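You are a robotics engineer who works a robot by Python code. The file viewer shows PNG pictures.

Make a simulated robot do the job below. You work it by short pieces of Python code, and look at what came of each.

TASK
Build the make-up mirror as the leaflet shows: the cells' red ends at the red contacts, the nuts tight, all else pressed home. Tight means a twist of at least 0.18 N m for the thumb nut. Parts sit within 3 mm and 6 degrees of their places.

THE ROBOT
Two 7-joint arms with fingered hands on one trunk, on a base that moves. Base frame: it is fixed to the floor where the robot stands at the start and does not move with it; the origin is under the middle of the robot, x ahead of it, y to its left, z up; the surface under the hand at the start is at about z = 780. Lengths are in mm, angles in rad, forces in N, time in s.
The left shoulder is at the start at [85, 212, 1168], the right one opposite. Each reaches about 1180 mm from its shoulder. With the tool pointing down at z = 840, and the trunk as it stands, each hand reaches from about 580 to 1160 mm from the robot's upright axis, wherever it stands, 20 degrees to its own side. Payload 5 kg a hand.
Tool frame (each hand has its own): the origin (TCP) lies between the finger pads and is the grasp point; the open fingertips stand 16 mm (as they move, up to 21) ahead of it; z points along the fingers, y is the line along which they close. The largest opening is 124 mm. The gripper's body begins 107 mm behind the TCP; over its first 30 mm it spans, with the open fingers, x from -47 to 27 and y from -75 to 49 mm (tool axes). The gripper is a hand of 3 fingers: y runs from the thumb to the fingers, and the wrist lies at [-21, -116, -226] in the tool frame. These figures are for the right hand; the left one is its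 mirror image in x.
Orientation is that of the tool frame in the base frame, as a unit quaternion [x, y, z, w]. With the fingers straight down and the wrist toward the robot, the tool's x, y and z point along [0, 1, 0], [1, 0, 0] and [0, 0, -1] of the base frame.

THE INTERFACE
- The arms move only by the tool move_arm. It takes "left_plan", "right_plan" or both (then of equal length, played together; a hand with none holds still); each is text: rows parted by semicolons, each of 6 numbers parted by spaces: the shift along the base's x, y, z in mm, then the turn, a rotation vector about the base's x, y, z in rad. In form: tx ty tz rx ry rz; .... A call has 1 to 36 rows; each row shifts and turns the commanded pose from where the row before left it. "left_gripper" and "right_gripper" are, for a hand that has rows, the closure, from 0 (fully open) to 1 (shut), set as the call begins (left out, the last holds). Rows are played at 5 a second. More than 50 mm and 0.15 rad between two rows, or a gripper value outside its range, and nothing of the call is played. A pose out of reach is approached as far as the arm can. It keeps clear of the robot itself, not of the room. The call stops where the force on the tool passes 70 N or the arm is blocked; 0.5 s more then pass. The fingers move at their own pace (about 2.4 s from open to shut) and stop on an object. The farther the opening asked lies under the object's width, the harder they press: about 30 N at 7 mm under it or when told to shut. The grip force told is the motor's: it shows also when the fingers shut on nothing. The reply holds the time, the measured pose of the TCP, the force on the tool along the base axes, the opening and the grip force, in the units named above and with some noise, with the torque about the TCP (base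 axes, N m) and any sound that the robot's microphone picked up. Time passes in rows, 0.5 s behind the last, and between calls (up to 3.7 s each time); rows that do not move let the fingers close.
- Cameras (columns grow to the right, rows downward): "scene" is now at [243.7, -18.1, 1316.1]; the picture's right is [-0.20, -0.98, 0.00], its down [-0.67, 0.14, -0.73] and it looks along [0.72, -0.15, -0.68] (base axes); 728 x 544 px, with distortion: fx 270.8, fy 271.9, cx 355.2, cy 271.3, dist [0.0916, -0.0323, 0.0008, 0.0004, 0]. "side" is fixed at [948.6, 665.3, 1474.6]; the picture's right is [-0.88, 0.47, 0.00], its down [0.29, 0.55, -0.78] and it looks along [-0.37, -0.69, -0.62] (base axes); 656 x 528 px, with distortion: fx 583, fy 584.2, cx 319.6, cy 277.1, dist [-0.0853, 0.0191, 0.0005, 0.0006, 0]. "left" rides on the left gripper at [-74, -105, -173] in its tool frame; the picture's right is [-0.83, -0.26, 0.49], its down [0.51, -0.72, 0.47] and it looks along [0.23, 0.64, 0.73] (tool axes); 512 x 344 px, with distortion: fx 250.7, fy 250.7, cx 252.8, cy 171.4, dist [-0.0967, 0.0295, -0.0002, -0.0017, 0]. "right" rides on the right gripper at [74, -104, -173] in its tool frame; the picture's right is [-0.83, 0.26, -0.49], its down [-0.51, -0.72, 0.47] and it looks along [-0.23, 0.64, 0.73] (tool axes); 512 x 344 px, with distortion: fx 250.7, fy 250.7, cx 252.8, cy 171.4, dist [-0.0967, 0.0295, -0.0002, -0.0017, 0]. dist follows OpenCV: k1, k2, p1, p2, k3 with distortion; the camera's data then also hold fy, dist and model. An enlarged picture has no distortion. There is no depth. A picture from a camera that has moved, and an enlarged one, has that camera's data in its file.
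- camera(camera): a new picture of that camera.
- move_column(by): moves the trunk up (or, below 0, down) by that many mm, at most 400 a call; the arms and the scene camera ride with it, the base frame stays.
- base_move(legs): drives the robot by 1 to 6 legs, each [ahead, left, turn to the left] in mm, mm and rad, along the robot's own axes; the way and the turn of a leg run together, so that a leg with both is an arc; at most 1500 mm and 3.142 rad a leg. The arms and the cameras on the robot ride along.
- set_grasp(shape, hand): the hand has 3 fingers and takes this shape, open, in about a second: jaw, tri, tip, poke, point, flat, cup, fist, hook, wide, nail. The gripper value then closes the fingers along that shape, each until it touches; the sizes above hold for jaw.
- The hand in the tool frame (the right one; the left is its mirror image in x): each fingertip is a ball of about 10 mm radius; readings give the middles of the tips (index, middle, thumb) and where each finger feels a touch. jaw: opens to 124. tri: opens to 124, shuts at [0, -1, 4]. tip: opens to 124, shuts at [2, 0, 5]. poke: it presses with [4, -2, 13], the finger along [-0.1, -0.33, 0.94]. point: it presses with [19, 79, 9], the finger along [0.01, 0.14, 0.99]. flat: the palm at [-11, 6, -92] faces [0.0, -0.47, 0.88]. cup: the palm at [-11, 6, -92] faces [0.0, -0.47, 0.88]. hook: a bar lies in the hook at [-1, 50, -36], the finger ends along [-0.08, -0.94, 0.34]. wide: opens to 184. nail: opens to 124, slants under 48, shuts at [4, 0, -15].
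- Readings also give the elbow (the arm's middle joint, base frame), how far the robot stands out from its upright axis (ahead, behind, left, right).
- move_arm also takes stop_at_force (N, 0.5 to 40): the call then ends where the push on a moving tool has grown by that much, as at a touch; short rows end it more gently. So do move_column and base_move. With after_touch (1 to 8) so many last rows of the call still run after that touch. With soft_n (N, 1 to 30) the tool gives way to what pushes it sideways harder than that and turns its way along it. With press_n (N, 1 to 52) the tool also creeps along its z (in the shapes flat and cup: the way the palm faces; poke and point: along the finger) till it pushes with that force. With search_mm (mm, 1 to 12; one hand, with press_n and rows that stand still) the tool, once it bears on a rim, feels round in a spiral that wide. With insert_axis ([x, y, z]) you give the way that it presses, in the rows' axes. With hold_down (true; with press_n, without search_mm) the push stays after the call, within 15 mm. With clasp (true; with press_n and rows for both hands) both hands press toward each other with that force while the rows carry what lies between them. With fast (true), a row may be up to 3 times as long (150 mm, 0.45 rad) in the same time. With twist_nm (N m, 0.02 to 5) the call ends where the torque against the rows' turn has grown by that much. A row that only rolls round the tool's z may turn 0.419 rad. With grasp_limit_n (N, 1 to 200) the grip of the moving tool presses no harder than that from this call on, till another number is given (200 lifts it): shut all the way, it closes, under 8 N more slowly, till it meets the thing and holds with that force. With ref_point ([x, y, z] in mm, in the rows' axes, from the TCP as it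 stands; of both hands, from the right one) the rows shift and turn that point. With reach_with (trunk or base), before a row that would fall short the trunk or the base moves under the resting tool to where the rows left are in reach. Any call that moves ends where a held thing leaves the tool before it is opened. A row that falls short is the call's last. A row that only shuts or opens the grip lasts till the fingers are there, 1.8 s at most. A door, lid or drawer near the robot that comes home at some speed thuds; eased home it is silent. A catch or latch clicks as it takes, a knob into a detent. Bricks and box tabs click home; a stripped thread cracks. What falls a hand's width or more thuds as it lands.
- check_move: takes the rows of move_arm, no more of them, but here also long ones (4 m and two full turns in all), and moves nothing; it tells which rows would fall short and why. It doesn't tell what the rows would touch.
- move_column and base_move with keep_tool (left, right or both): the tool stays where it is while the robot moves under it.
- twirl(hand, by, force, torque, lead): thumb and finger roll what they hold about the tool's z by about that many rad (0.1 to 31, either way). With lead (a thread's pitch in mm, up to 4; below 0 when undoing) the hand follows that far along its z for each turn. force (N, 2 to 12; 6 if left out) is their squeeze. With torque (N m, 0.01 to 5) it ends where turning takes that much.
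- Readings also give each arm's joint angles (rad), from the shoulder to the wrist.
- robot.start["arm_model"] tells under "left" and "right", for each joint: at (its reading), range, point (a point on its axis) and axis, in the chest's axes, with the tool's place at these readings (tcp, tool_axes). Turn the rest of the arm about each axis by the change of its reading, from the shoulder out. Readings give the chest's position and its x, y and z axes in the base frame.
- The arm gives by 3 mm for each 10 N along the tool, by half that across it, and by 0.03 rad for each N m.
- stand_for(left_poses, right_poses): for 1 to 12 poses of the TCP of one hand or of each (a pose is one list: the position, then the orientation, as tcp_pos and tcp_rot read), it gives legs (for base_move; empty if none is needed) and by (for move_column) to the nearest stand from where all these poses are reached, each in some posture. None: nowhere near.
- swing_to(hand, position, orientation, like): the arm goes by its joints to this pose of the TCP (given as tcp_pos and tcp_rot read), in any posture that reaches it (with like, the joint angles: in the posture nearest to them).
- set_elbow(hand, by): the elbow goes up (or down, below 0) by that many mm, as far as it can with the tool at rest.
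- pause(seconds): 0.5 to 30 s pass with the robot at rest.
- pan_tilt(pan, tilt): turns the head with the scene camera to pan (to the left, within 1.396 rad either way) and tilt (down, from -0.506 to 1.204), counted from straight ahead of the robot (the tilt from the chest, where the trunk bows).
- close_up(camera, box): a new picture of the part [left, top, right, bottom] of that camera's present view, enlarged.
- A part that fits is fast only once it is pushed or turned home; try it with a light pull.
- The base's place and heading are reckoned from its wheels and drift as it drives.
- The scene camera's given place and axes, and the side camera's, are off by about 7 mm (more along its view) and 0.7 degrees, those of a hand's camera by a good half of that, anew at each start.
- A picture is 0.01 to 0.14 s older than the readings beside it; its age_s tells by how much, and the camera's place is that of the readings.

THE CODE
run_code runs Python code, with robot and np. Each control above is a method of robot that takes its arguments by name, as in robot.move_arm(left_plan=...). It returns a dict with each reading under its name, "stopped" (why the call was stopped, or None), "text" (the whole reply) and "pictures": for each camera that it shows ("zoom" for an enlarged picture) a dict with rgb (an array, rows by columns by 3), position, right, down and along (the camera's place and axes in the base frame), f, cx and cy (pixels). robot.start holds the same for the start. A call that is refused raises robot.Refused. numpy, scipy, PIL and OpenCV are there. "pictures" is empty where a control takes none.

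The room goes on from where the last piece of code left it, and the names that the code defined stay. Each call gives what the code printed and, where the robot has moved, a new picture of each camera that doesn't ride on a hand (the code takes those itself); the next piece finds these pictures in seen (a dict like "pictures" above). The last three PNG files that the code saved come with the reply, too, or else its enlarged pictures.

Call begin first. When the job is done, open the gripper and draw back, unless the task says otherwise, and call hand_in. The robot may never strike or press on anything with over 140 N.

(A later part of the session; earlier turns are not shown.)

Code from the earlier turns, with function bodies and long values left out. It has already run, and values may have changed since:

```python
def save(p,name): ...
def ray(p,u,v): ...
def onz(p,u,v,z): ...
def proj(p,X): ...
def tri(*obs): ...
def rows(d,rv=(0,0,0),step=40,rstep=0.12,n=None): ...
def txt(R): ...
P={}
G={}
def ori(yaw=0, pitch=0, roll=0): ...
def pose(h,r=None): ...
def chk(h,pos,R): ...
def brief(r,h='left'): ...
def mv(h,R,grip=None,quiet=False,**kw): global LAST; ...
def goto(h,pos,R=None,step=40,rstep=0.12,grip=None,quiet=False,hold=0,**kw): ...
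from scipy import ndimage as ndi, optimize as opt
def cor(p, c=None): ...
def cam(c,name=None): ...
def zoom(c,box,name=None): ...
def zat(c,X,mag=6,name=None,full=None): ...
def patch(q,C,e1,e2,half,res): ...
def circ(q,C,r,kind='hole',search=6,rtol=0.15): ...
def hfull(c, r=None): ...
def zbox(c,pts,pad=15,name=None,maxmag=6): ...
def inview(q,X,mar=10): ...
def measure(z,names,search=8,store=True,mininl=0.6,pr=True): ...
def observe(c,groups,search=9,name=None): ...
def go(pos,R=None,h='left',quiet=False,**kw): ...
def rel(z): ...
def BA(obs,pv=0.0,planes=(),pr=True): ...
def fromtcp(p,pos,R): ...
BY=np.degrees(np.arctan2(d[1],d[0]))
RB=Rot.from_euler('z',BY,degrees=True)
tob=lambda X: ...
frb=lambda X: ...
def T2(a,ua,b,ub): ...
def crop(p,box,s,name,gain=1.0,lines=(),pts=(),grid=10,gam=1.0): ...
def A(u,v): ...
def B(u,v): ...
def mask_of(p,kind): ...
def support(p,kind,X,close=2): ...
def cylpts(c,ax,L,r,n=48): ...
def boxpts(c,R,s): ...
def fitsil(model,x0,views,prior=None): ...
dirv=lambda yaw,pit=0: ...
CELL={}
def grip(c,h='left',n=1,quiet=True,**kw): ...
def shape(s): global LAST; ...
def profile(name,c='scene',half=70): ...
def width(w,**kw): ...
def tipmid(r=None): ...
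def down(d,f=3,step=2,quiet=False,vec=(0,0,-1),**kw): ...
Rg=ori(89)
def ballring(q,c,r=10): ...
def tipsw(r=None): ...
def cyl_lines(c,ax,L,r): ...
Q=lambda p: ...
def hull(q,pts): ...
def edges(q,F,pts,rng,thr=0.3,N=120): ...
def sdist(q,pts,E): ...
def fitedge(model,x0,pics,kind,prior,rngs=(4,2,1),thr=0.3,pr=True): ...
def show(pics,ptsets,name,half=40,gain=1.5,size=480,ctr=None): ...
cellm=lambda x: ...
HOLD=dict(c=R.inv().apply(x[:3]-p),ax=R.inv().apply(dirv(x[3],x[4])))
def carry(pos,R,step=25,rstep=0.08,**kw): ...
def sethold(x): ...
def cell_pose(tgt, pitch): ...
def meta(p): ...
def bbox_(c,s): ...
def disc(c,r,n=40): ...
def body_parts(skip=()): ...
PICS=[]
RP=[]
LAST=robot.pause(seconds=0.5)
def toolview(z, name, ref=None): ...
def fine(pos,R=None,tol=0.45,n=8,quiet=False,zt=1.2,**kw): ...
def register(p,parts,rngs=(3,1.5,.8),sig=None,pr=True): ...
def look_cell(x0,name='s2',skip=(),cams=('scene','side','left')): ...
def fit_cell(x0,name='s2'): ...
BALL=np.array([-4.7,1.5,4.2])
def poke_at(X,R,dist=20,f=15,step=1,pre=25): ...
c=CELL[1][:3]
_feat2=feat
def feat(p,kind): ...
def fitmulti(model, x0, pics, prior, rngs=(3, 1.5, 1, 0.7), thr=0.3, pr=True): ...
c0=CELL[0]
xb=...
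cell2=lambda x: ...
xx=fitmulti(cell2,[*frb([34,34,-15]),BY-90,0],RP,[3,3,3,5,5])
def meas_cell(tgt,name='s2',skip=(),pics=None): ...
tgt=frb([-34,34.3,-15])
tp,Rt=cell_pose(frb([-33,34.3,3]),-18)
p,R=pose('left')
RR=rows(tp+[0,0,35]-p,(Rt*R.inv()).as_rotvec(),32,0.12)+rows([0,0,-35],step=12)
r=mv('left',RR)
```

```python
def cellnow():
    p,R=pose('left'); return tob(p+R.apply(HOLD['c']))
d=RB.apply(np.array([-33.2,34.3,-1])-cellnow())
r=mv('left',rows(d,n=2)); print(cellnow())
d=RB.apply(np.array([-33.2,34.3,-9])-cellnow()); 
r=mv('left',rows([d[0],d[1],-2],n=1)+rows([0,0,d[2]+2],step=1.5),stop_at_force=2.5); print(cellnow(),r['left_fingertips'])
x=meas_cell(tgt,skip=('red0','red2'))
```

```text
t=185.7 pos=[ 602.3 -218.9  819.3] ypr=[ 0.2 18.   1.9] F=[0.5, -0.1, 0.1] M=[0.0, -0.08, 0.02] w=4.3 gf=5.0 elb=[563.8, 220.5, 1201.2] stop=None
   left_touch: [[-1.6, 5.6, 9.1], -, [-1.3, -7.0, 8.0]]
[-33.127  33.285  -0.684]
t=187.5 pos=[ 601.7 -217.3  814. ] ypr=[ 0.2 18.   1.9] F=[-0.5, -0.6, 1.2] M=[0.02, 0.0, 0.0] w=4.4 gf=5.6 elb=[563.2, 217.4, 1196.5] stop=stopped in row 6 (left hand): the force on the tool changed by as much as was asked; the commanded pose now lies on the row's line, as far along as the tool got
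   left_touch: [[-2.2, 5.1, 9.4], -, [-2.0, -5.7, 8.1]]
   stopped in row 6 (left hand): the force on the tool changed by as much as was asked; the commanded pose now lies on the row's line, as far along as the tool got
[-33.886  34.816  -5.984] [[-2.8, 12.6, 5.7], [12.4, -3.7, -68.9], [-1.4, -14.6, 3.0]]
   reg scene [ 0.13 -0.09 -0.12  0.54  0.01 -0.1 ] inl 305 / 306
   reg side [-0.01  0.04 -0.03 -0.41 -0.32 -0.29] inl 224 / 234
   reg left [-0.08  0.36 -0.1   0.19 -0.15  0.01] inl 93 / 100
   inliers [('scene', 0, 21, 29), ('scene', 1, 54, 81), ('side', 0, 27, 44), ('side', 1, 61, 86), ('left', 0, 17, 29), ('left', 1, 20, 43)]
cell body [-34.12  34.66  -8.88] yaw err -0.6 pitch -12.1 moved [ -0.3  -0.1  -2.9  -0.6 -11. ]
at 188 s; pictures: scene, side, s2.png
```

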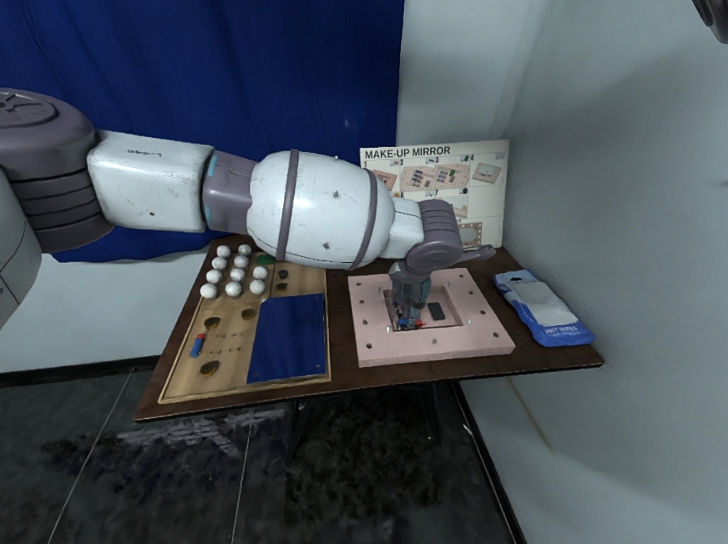

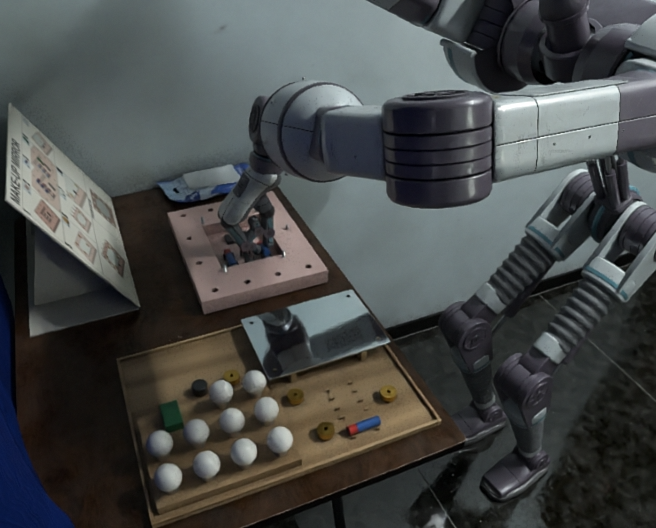

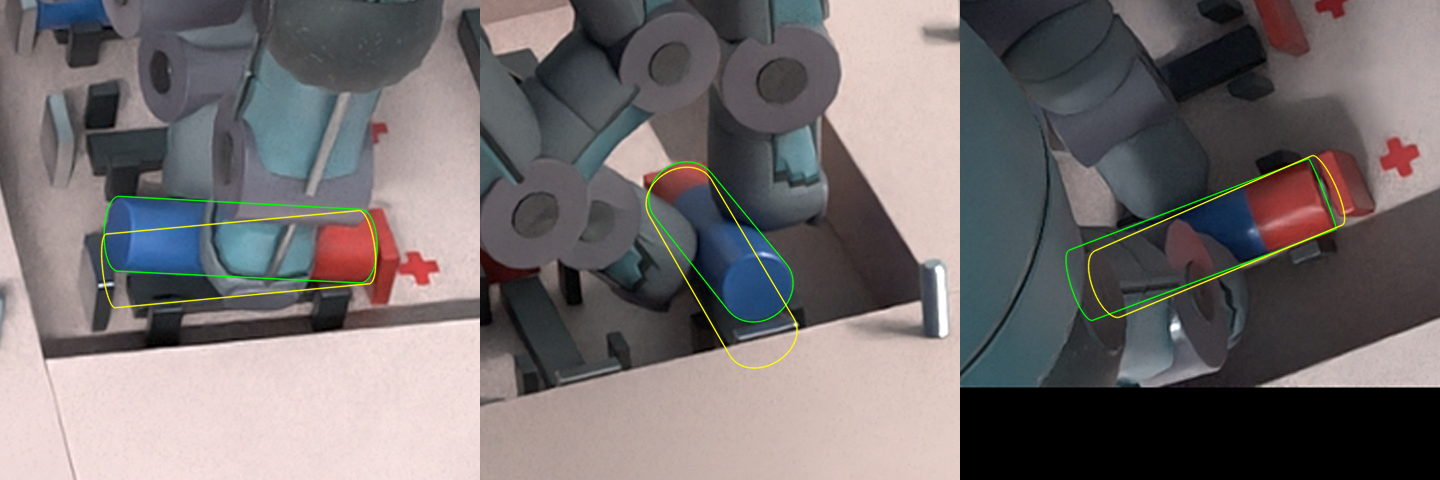

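```python
r=mv('left',rows(RB.apply([0.3,-1.6,0]),n=2)+rows([0,0,-2],n=2),stop_at_force=3); print(cellnow())
r=width(18,quiet=False); print(r['left_fingertips'])
r=mv('left',rows(RB.apply([2,0,30]),step=6))
go((640,-130,885),ori(-20))
SCN=[cam('scene')]
def fit_cell(x0,name='s2'):
    x=fitmulti(cell2,x0,RP,[3,3,5,5,8],rngs=(5,3,1.5,1,.7)); b=tob(x[:3]); print('cell body',b.round(2),'yaw err %.1f pitch %.1f'%(x[3]-BY+90,x[4]))
    if name: show(RP,[cellm(x),cellm([*frb([34*round(b[0]/34),34.2,-15.2]),BY-90,0])],name,40)
    return x
x=look_cell([*frb([-34,34.3,-10]),BY-90,-6],skip=('red0','red2'))
```

```text
t=188.9 pos=[ 601.7 -217.8  814.1] ypr=[ 0.2 18.   1.9] F=[0.8, 1.3, 0.9] M=[-0.02, 0.01, -0.01] w=4.5 gf=4.5 elb=[565.4, 220.2, 1197.0] stop=stopped in row 4 (left hand): the force on the tool changed by as much as was asked; the commanded pose now lies on the row's line, as far along as the tool got
   left_touch: [[-1.9, 4.8, 9.6], -, [-1.0, -6.3, 8.3]]
   stopped in row 4 (left hand): the force on the tool changed by as much as was asked; the commanded pose now lies on the row's line, as far along as the tool got
[-34.073  34.166  -8.777]
t=190.5 pos=[ 602.8 -218.7  812.2] ypr=[ 0.2 18.   1.9] F=[0.1, 0.0, 0.8] M=[-0.02, 0.01, -0.02] w=20.2 gf=0.0 elb=[565.1, 216.2, 1197.1] stop=None
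[[-1.8, 18.8, 4.8], [13.2, -4.4, -58.8], [-0.7, -19.7, 3.3]]
t=192.1 pos=[ 606.2 -218.5  843. ] ypr=[ 0.2 17.9  1.8] F=[1.2, 0.0, 0.1] M=[0.0, -0.02, -0.03] w=19.6 gf=0.1 elb=[563.1, 226.3, 1211.1] stop=None
t=194.4 pos=[ 639.8 -129.7  885.6] ypr=[-19.8   0.2   0.1] F=[0.3, 0.0, 0.0] M=[0.0, 0.0, 0.01] w=19.6 gf=0.0 elb=[539.1, 349.7, 1246.3] stop=None
   reg scene [ 0.13 -0.05 -0.    0.71 -0.65 -0.05] inl 448 / 456
   reg side [ 0.02  0.05 -0.06 -0.43 -0.3  -0.14] inl 271 / 292
   reg left [-1.32  1.01  0.42 -0.03 -0.24 -0.26] inl 140 / 147
   inliers [('scene', 0, 51, 54), ('scene', 1, 114, 120), ('side', 0, 33, 47), ('side', 1, 84, 115), ('left', 0, 47, 54), ('left', 1, 105, 120)]
cell body [-34.28  34.47  -8.82] yaw err -1.2 pitch -12.0
at 194 s; pictures: scene, side, s2.png
```

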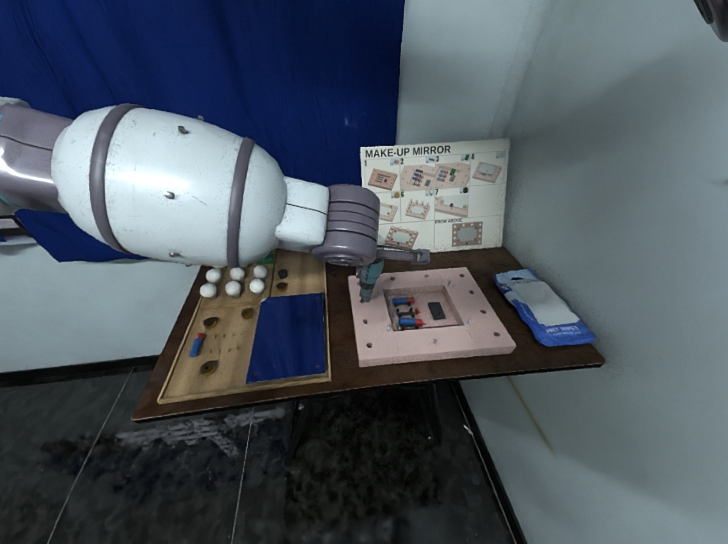

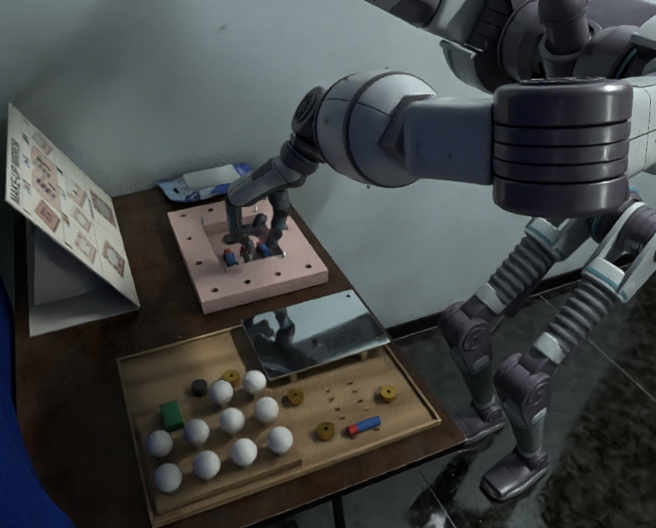

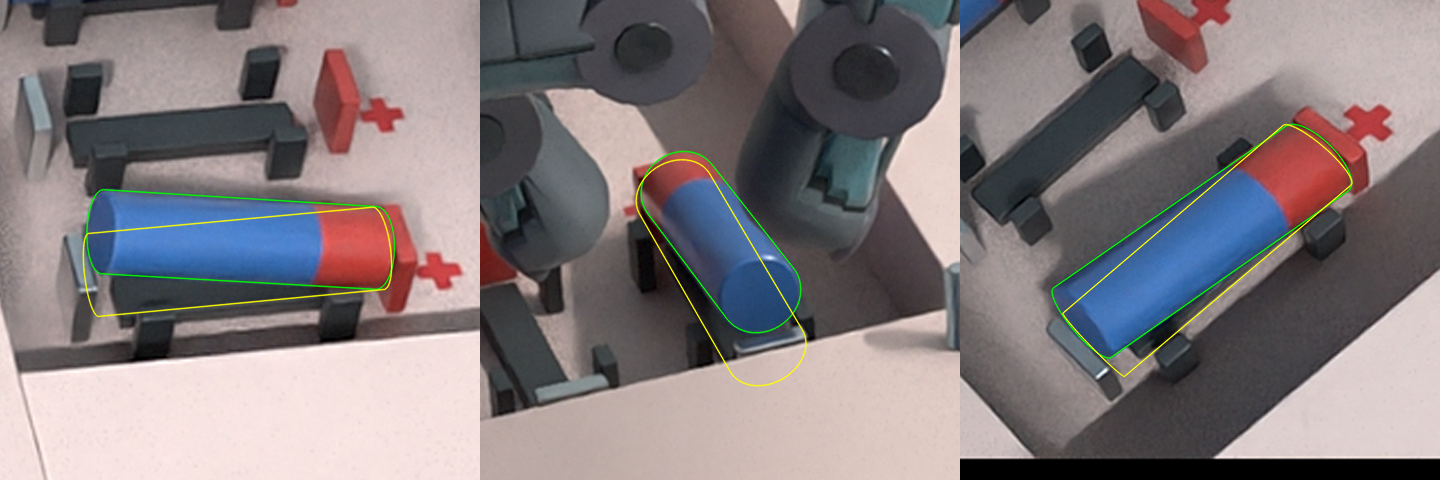

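```python
shape('poke'); grip(0.0,grasp_limit_n=200); print(LAST['left_fingertips'])
def poke_at(X,R,dist=20,f=15,step=1,pre=25,vec=(0,0,-1)):
    X=np.array(X,float); tp=X+[0,0,10]-R.apply(BALL)
    fine(tp+[0,0,pre],R,tol=1.5,quiet=True); fine(tp,R,tol=.7)
    r=down(dist,f,step,vec=vec); ballb(); return r
def ballb():
    p,Rc=pose('left'); b=tob(p+Rc.apply(np.array(LAST['left_fingertips'][0]))-[0,0,10]); print('ball bottom (body)',b.round(1)); return b
poke_at(frb([-35,47,4]),ori(BY,5),20,15,vec=RB.apply([0,-0.25,-1]))
zbox('scene',[frb([-34,34,-10])],45,'a'); zbox('left',[frb([-34,34,-10])],40,'b')
```

```text
[[-3.9, 2.1, 4.9], [12.3, -5.3, -56.6], [-9.1, -3.8, -49.7]]
it 7 err [ 0.5  0.7 -0.5] t=204.9 pos=[ 596.8 -202.5  827.7] ypr=[-5.8 -5.   0.1] F=[-1.3, -0.1, -0.4] M=[-0.01, -0.03, -0.02] w=0.0 gf=0.0 elb=[562.8, 231.5, 1200.5] stop=None
t=209.1 pos=[ 600.3 -206.8  815.3] ypr=[-5.8 -5.4  0. ] F=[1.4, -0.3, 0.4] M=[0.01, -0.01, 0.02] w=0.0 gf=0.3 elb=[563.4, 232.5, 1183.6] stop=stopped in row 19 (left hand): the force on the tool changed by as much as was asked; the commanded pose now lies on the row's line, as far along as the tool got
   heard: snap
   stopped in row 19 (left hand): the force on the tool changed by as much as was asked; the commanded pose now lies on the row's line, as far along as the tool got
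ball bottom (body) [-44.8  41.1  -3.9]
at 209 s; pictures: scene, side, a.png, b.png
```

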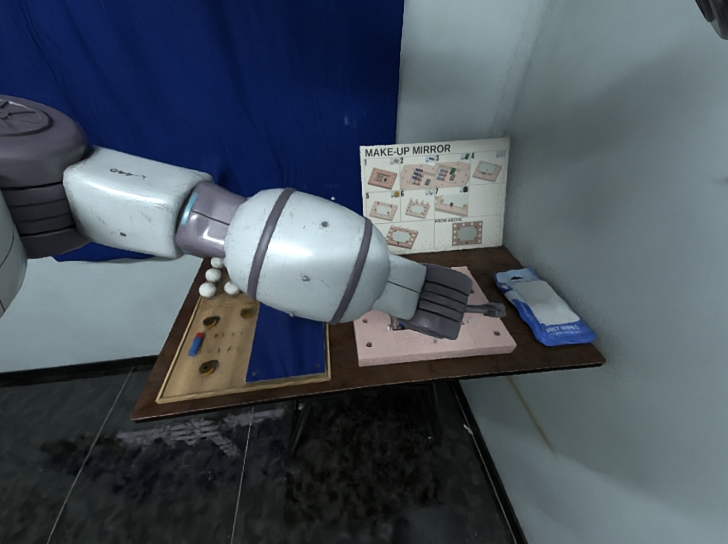

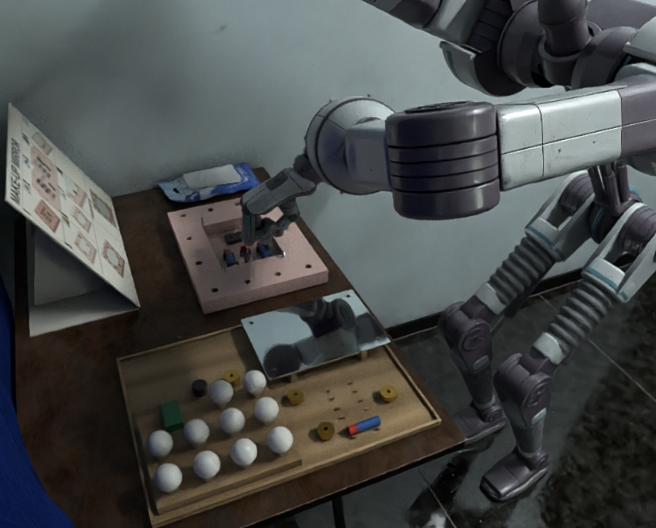

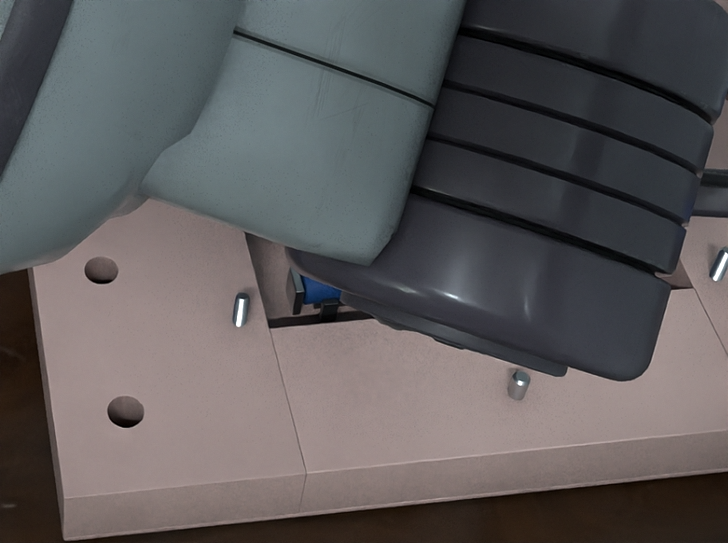

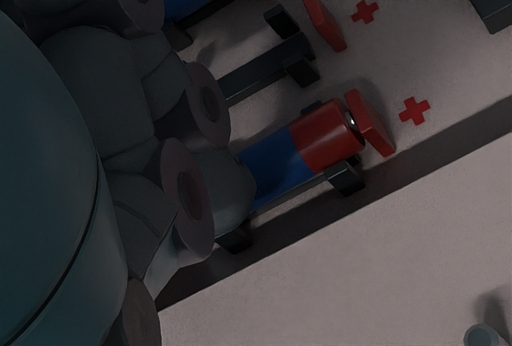

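```python
mv('left',rows([0,0,40],step=10),quiet=True)
go((650,-60,900),ori(10))
SCN=[cam('scene')]
x=look_cell([*frb([-34,34,-15]),BY-90,0],skip=('red0','red2'),cams=('scene','side'))
shape('tip'); width(21)
go((645,236,860),ori(89))
c=CELL[0][:3]; tp=c-Rg.apply([-2,-1,0])
fine([tp[0]+0.5,tp[1],810],Rg)
down(12,2.5,1)
zbox('scene',[c+[0,0,15]],50,'b')
```

```text
t=212.8 pos=[649.6 -62.2 901. ] ypr=[10.   0.1  0.2] F=[0.6, 0.4, -0.6] M=[0.0, 0.0, 0.04] w=0.0 gf=0.0 elb=[532.5, 369.6, 1237.9] stop=None
   reg scene [ 0.19 -0.12 -0.07  0.38 -0.61 -0.24] inl 464 / 481
   reg side [ 0.01  0.05 -0.05 -0.48 -0.47 -0.26] inl 295 / 306
   inliers [('scene', 0, 47, 54), ('scene', 1, 106, 120), ('side', 0, 4, 4), ('side', 1, 10, 13)]
cell body [-36.19  34.72 -11.24] yaw err -6.3 pitch 9.7
t=220.6 pos=[645.4 234.9 858.3] ypr=[89.   0.   0.2] F=[0.1, 0.3, 0.6] M=[0.04, 0.05, 0.0] w=19.6 gf=0.2 elb=[456.6, 504.3, 1227.8] stop=None
it 7 err [ 0.3 -0.2 -0.7] t=224.7 pos=[644.4 236.9 809.3] ypr=[89.   0.2 -0.1] F=[-0.5, -1.3, 0.2] M=[0.01, 0.03, 0.01] w=19.6 gf=0.0 elb=[466.4, 504.4, 1201.6] stop=None
t=226.9 pos=[644.5 237.3 803.1] ypr=[89.   0.1 -0.1] F=[-0.1, -0.5, -0.7] M=[0.02, 0.02, -0.01] w=19.6 gf=0.1 elb=[466.7, 502.2, 1198.4] stop=stopped in row 9 (left hand): the force on the tool changed by as much as was asked; the commanded pose now lies on the row's line, as far along as the tool got
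   stopped in row 9 (left hand): the force on the tool changed by as much as was asked; the commanded pose now lies on the row's line, as far along as the tool got
at 227 s; pictures: scene, side, s2.png, b.png
```

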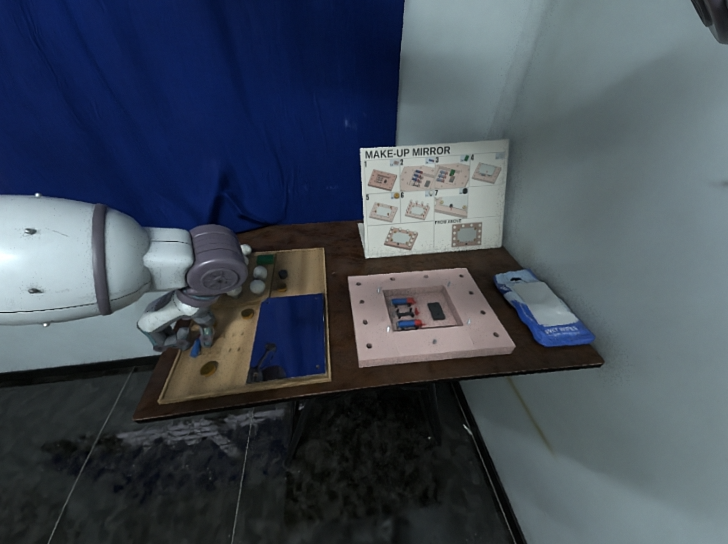

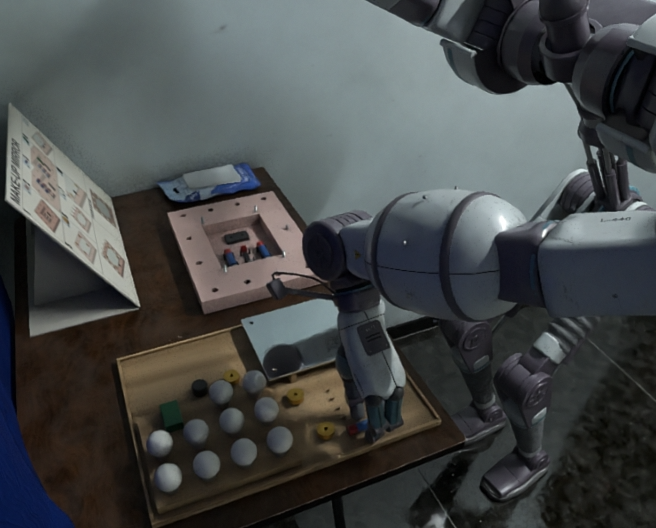

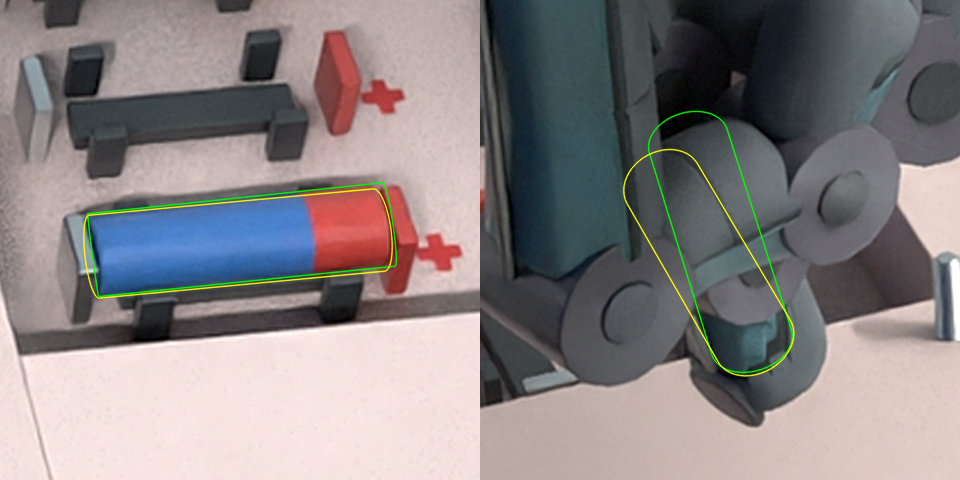

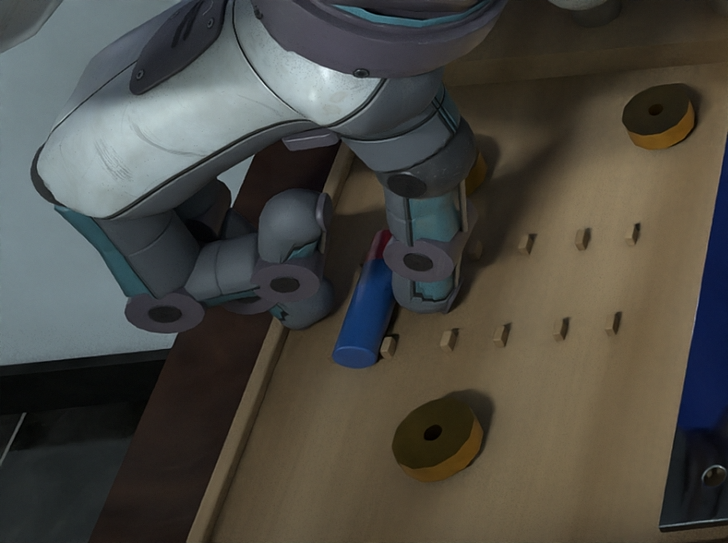

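```python
r=mv('left',[[0]*6]*2,press_n=3)
r=grip(1.0,n=5,quiet=False,grasp_limit_n=5,press_n=3); print(r['left_fingertips'])
r=mv('left',rows([0,0,16],step=8)+rows([0,0,40],step=20)); print(r['left_fingertips'])
t=r.get('left_touch'); print(t)
HOLD.update(c=np.array([-2.5,-0.5,11.]),ax=np.array([-0.995,-0.1,0.]))
tgt=frb([0,34.3,-15]); tp,Rt=cell_pose(frb([0,34.0,4]),-6)
p,R=pose('left')
RR=rows(tp+[0,0,35]-p,(Rt*R.inv()).as_rotvec(),32,0.12)+rows([0,0,-35],step=12)
if not r['stopped'] and 'left_touch' in r['text']:
    r=mv('left',RR); print(r['left_fingertips'])
    if not r['stopped']: x=meas_cell(tgt,skip=('red0','red2','red1'))
```

```text
t=227.5 pos=[644.5 237.3 802.9] ypr=[89.   0.1 -0.2] F=[-0.2, 0.2, 5.2] M=[0.04, -0.03, 0.01] w=19.4 gf=0.0 elb=[466.7, 502.2, 1198.4] stop=None
   left_touch: [[-5.4, 22.6, 17.1], -, [-5.0, -26.5, 17.3]]
t=229.1 pos=[644.4 237.8 803. ] ypr=[89.1 -0.2  0.1] F=[0.3, 1.7, 1.6] M=[-0.01, -0.03, 0.01] w=8.2 gf=4.7 elb=[466.1, 497.8, 1198.0] stop=None
   left_touch: [[-3.1, 5.4, 8.7], -, [-0.5, -8.3, 6.3]]
[[-2.3, 11.6, 5.0], [12.7, -3.8, -61.3], [0.3, -17.1, 3.1]]
t=230.4 pos=[644.5 237.3 858.7] ypr=[89.1 -0.1  0.1] F=[-0.3, 0.1, -0.5] M=[-0.06, 0.01, 0.02] w=7.5 gf=5.0 elb=[455.8, 511.5, 1225.3] stop=None
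   left_touch: [[-2.1, 3.8, 7.6], -, [-1.5, -9.5, 7.4]]
[[-2.3, 11.6, 5.0], [13.2, -3.9, -68.3], [0.0, -17.3, 4.0]]
[[-2.1, 3.8, 7.6], None, [-1.5, -9.5, 7.4]]
t=234.5 pos=[ 631.6 -223.2  824.1] ypr=[-0.1  5.8  0.4] F=[0.0, -0.3, -0.4] M=[0.01, -0.03, -0.01] w=7.2 gf=5.3 elb=[559.6, 213.3, 1209.5] stop=None
   left_touch: [[-2.9, 3.7, 7.9], -, [-0.7, -7.7, 6.7]]
[[-2.8, 10.6, 6.3], [12.4, -2.4, -69.7], [-0.9, -16.6, 2.2]]
   reg scene [ 0.16 -0.09 -0.04  0.46  0.39 -0.27] inl 280 / 305
   reg side [-0.01  0.04 -0.04 -0.16 -1.11  0.15] inl 221 / 235
   reg left [-0.13  0.37 -0.13 -0.03 -0.13  0.07] inl 47 / 50
   inliers [('scene', 0, 18, 25), ('scene', 1, 44, 63), ('side', 0, 35, 41), ('side', 1, 83, 91), ('left', 0, 17, 33), ('left', 1, 13, 34)]
cell body [-2.15 33.13  2.3 ] yaw err 0.6 pitch -0.2 moved [-1.   0.4 -0.8  0.7 -0.3]
at 235 s; pictures: scene, side, s2.png
```

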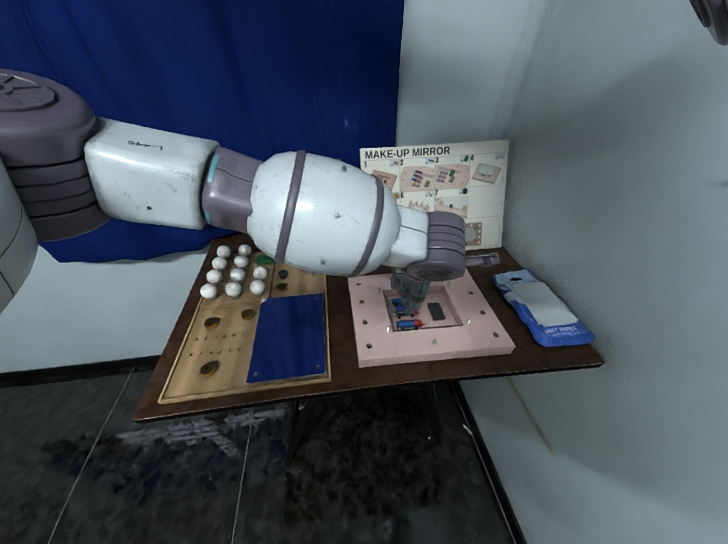

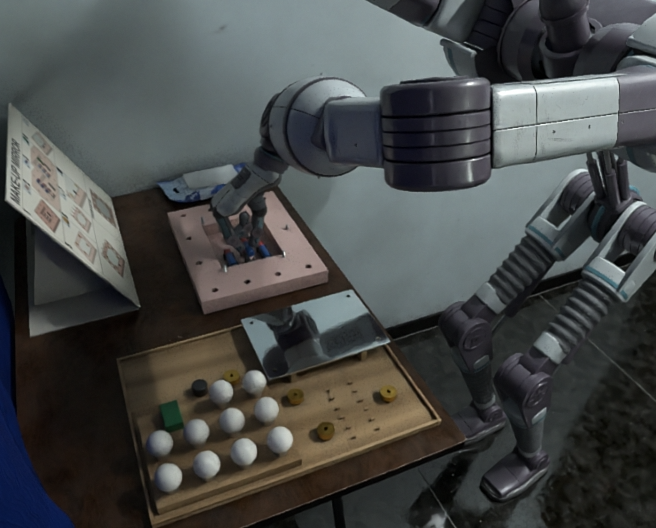

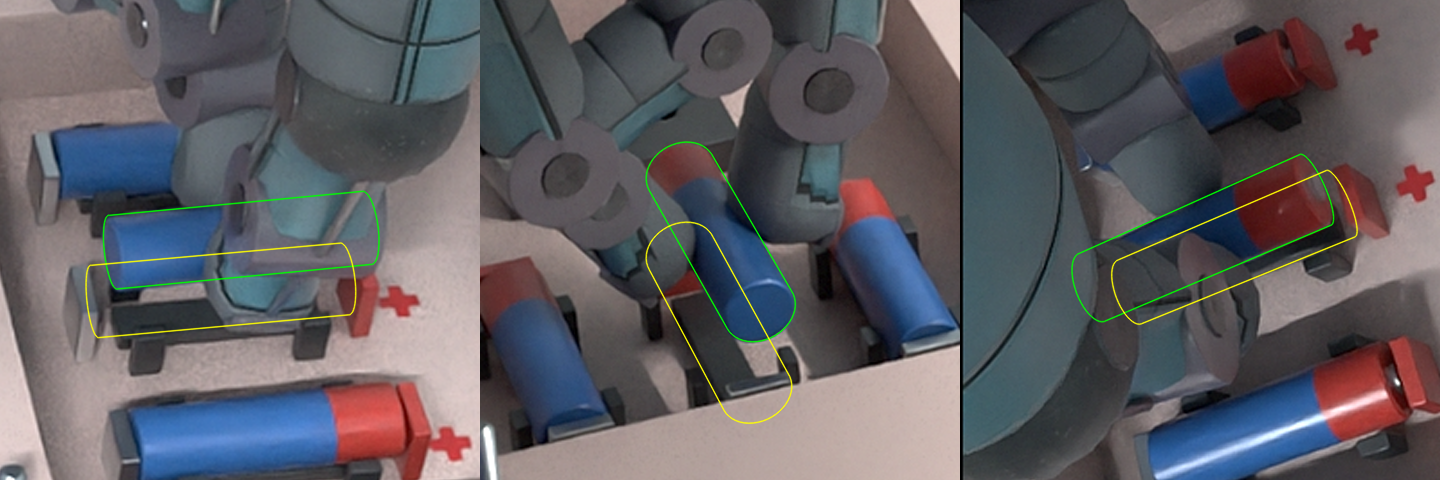

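```python
d=RB.apply(np.array([-0.2,33.9,-1])-cellnow())
r=mv('left',rows(d,n=2)); print(cellnow())
d=RB.apply(np.array([0,33.9,-9])-cellnow()); 
r=mv('left',rows([d[0]*.8,d[1]*.8,-1.5],n=1)+rows([0,0,d[2]+1.5],step=1.5),stop_at_force=2.5); print(cellnow(),r['left_fingertips'])
x=meas_cell(tgt,skip=('red0','red2','red1'))
b=tob(x[:3])
if abs(b[0])<2 and abs(b[1]-34)<1.5 and b[2]<-4:
    r=width(17.5,quiet=False)
    r=mv('left',rows([0,0,30],step=6))
    go((640,-130,885),ori(-30))
    SCN=[cam('scene')]
    x=look_cell([*frb([0,34.3,-10]),BY-90,-6],'s3',skip=('red0','red2','red1'))
```

```text
t=235.3 pos=[ 634.1 -220.9  821.2] ypr=[-0.1  5.8  0.4] F=[0.5, 0.2, -1.3] M=[0.01, 0.04, 0.01] w=7.2 gf=5.2 elb=[562.1, 212.7, 1208.2] stop=None
   left_touch: [[-2.9, 4.1, 8.1], -, [-1.1, -8.3, 7.2]]
[ 0.107 35.668 -0.602]
t=236.8 pos=[ 634.3 -221.   813.5] ypr=[0.  5.8 0.4] F=[0.4, -0.1, 0.1] M=[-0.05, -0.05, -0.01] w=6.7 gf=5.0 elb=[562.8, 212.3, 1202.1] stop=None
   left_touch: [[-1.9, 4.4, 7.7], -, [-0.8, -7.6, 7.0]]
[ 0.322 35.584 -8.303] [[-2.8, 10.6, 6.3], [12.4, -2.4, -69.7], [0.4, -16.3, 2.5]]
   reg scene [ 0.08 -0.11 -0.07  0.54  0.31 -0.15] inl 269 / 280
   reg side [ 0.01  0.05 -0.05 -0.   -1.2   0.23] inl 207 / 217
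   reg left [-0.24 -0.04 -0.22 -0.05 -0.14  0.07] inl 46 / 50
   inliers [('scene', 0, 14, 25), ('scene', 1, 38, 63), ('side', 0, 31, 43), ('side', 1, 63, 92), ('left', 0, 15, 32), ('left', 1, 18, 36)]
cell body [ 0.18 34.47 -7.88] yaw err -0.8 pitch -0.5 moved [-0.3 -1.1  0.4 -1.6 -0.3]
t=238.4 pos=[ 634.  -221.1  813.9] ypr=[-0.1  5.8  0.4] F=[-1.4, -0.1, 0.7] M=[0.03, 0.04, 0.0] w=16.8 gf=0.0 elb=[562.8, 212.3, 1202.1] stop=None
   left_touch: [[-5.6, 26.5, 10.8], -, -]
t=240.2 pos=[ 631.1 -223.1  842.6] ypr=[-0.1  6.1  0.6] F=[-0.8, -0.5, -2.4] M=[-0.01, -0.1, -0.02] w=18.7 gf=0.0 elb=[562.5, 216.0, 1224.7] stop=None
t=243.2 pos=[ 641.5 -129.1  885.4] ypr=[-30.   -0.1   0.4] F=[0.4, 0.8, 0.1] M=[-0.01, -0.01, 0.01] w=18.7 gf=0.0 elb=[532.1, 366.2, 1253.0] stop=None
   reg scene [ 0.   -0.03 -0.01  1.13 -1.43  0.21] inl 364 / 381
   reg side [-0.02  0.05 -0.07 -0.49  0.06 -0.24] inl 248 / 254
   reg left [ 0.05 -0.12  0.42  0.03 -1.81 -0.08] inl 113 / 120
   inliers [('scene', 0, 28, 57), ('scene', 1, 77, 120), ('side', 0, 17, 35), ('side', 1, 54, 97), ('left', 0, 32, 58), ('left', 1, 85, 120)]
cell body [-0.15 34.44 -8.12] yaw err -0.2 pitch -0.4
at 247 s; pictures: scene, side, s2.png, s3.png
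```

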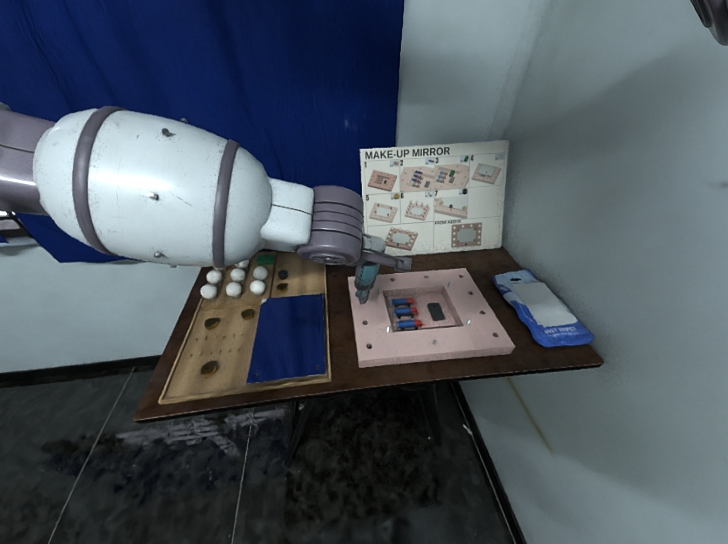

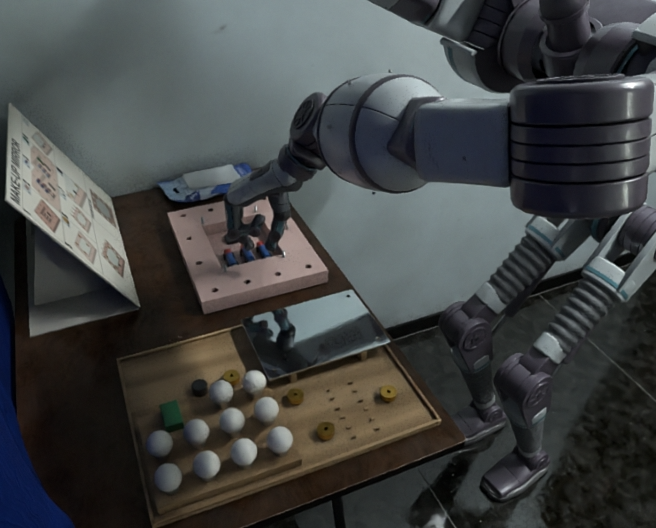

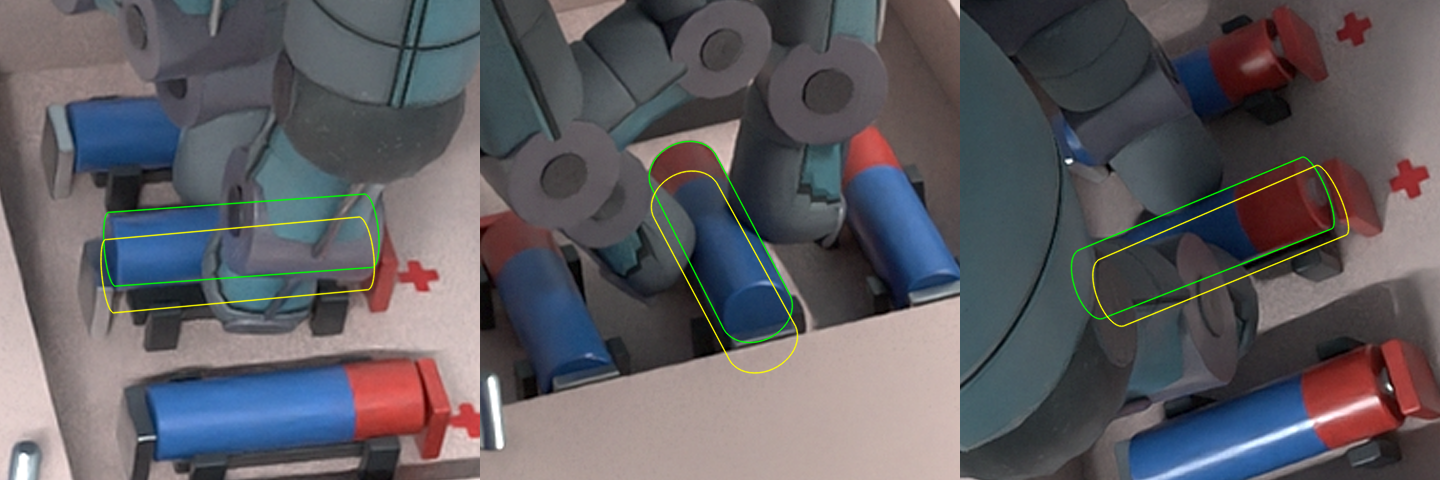

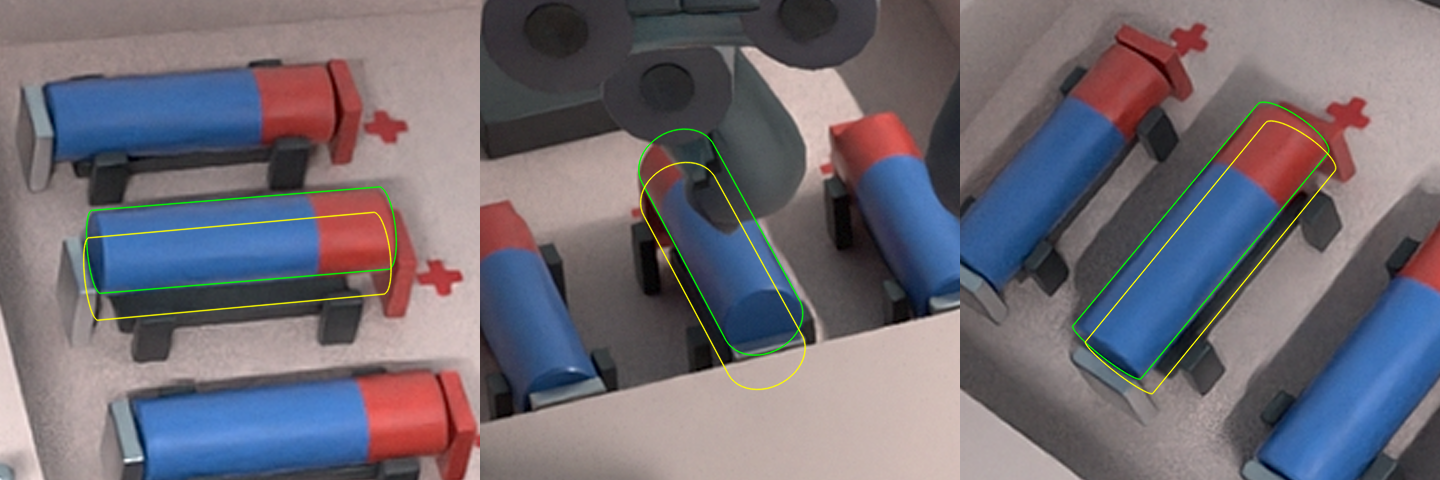

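```python
shape('poke'); grip(0.0,grasp_limit_n=200); print(LAST['left_fingertips'])
poke_at(frb([-1,34.5,4]),ori(BY,15),22,15)
mv('left',rows([0,0,40],step=10),quiet=True)
go((700,-90,890),ori(-45))
SCN=[cam('scene')]
x=look_cell([*frb([0,34.3,-15]),BY-90,0],'s3',skip=('red0','red2','red1'))
for bx in (34,-34): fit_cell([*frb([bx,34.3,-15]),BY-90,0],None)
```

```text
[[-1.6, 15.7, 6.8], [14.1, -3.8, -55.8], [-49.9, 44.6, -35.2]]
it 4 err [0.  0.2 0.4] t=265.1 pos=[ 628.2 -218.8  828.2] ypr=[ -5.5 -15.   -0.1] F=[0.7, -0.2, 0.9] M=[-0.03, 0.04, 0.02] w=0.0 gf=0.0 elb=[564.5, 216.0, 1182.7] stop=None
t=270.4 pos=[ 632.5 -215.9  807.2] ypr=[ -5.5 -15.   -0. ] F=[8.2, 1.7, 0.3] M=[-0.05, -0.05, 0.14] w=0.0 gf=0.0 elb=[567.3, 214.4, 1170.0] stop=None
   left_touch: [[-14.4, 1.1, 5.8], -, -]
ball bottom (body) [ 10.   28.9 -17.1]
t=275.5 pos=[699.9 -90.  888.6] ypr=[-45.    0.    0.3] F=[0.4, -0.2, 0.0] M=[0.02, -0.02, 0.02] w=0.0 gf=0.0 elb=[511.4, 394.2, 1291.7] stop=None
   reg scene [ 0.17 -0.14 -0.1   0.54 -1.26  0.03] inl 438 / 438
   reg side [-0.02  0.07 -0.03 -0.69  0.24 -0.81] inl 209 / 219
   reg left [-0.66 -0.39  1.55 -0.19 -0.8  -1.07] inl 80 / 82
   inliers [('scene', 0, 8, 12), ('scene', 1, 9, 13), ('side', 0, 6, 16), ('left', 0, 4, 10)]
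cell body [  0.21  29.33 -18.83] yaw err -2.9 pitch 5.4
   inliers [('scene', 0, 27, 53), ('scene', 1, 66, 120), ('left', 0, 34, 47), ('left', 1, 80, 104)]
cell body [ 33.97  34.31 -14.82] yaw err -1.2 pitch -0.2
   inliers [('scene', 0, 33, 43), ('scene', 1, 86, 104), ('side', 0, 28, 43), ('side', 1, 62, 86), ('left', 0, 30, 46), ('left', 1, 53, 101)]
cell body [-33.99  34.42 -14.23] yaw err -0.3 pitch 0.5
at 275 s; pictures: scene, side, s3.png
```

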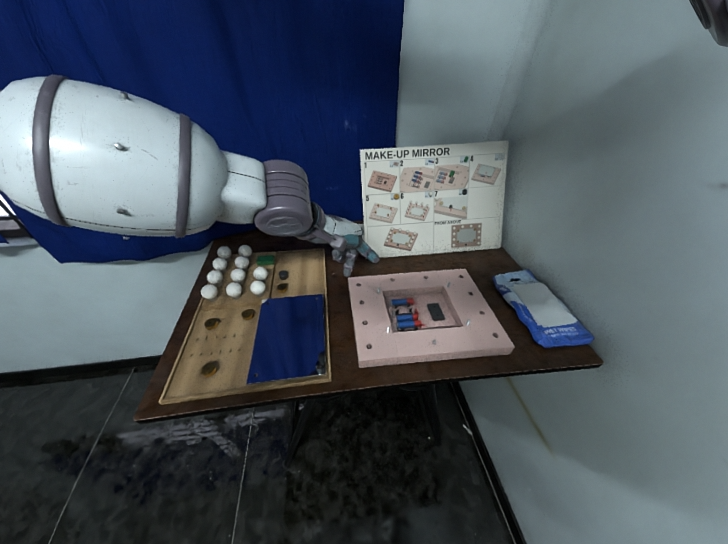

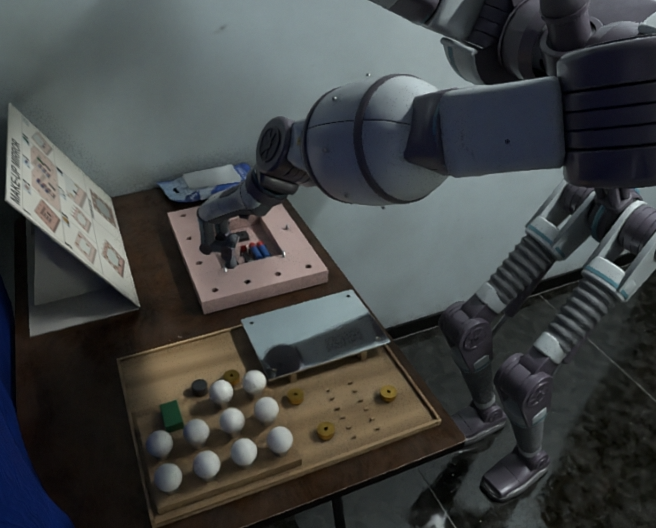

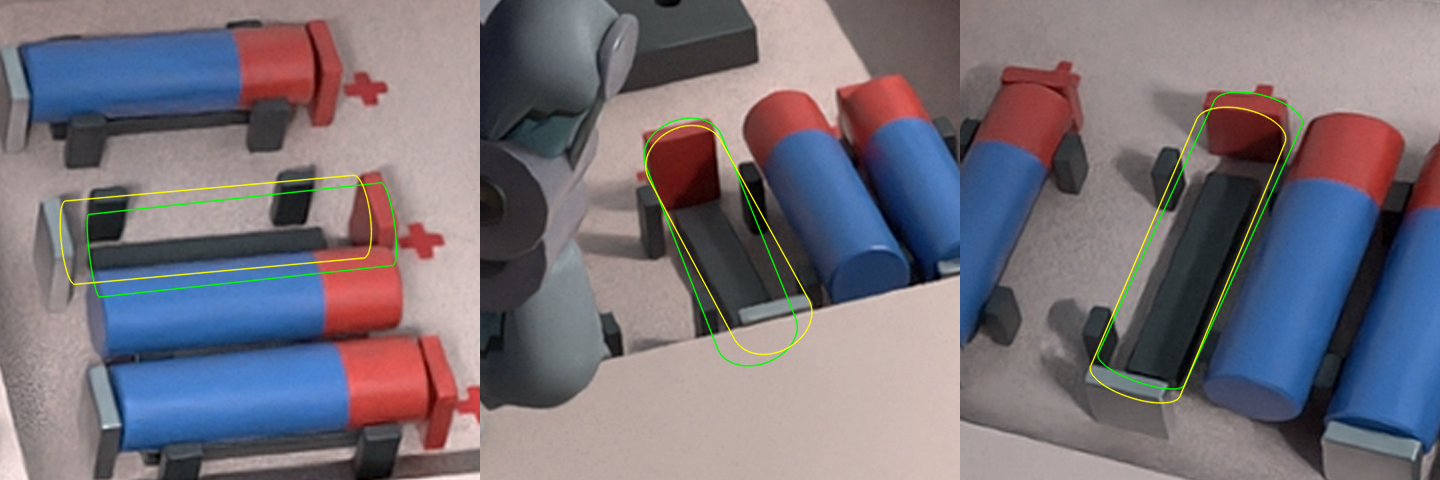

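```python
x=fit_cell([*frb([-17,32,-11]),BY-90,0],'s3'); XC=x
print(LAST['left_fingertips'])
go((700,-60,930),ori(-45))
r=shape('jaw'); r=grip(0.0); r=grip(0.0); print(r['left_fingertips'])
r=shape('poke'); print(r['left_fingertips']); r=grip(0.0); print(r['left_fingertips']); r=grip(0.0); print(r['left_fingertips'])
```

```text
inliers [('scene', 0, 33, 53), ('scene', 1, 80, 115), ('side', 0, 24, 46), ('side', 1, 58, 95), ('left', 0, 28, 58), ('left', 1, 62, 120)]
cell body [-17.02  33.99 -12.31] yaw err -0.2 pitch -0.0
[[-3.8, 10.4, 7.4], [14.1, -3.8, -55.8], [-51.1, 45.9, -37.3]]
t=277.8 pos=[700.3 -60.6 930.4] ypr=[-45.2  -0.4  -0. ] F=[0.0, 0.0, -0.6] M=[0.0, -0.04, 0.03] w=0.0 gf=0.1 elb=[487.5, 427.0, 1314.9] stop=None
[[-8.6, 67.6, 4.7], [16.5, 71.9, 4.4], [-56.4, 49.4, -43.6]]
[[-4.0, 6.7, 6.6], [13.4, -4.5, -55.0], [-14.9, -1.1, -45.6]]
[[-4.4, 2.5, 3.3], [13.5, -4.7, -57.0], [-9.3, -4.1, -49.8]]
[[-4.3, 0.5, 3.4], [13.5, -4.7, -57.0], [-9.3, -4.1, -49.8]]
at 284 s; pictures: scene, side, s3.png
```

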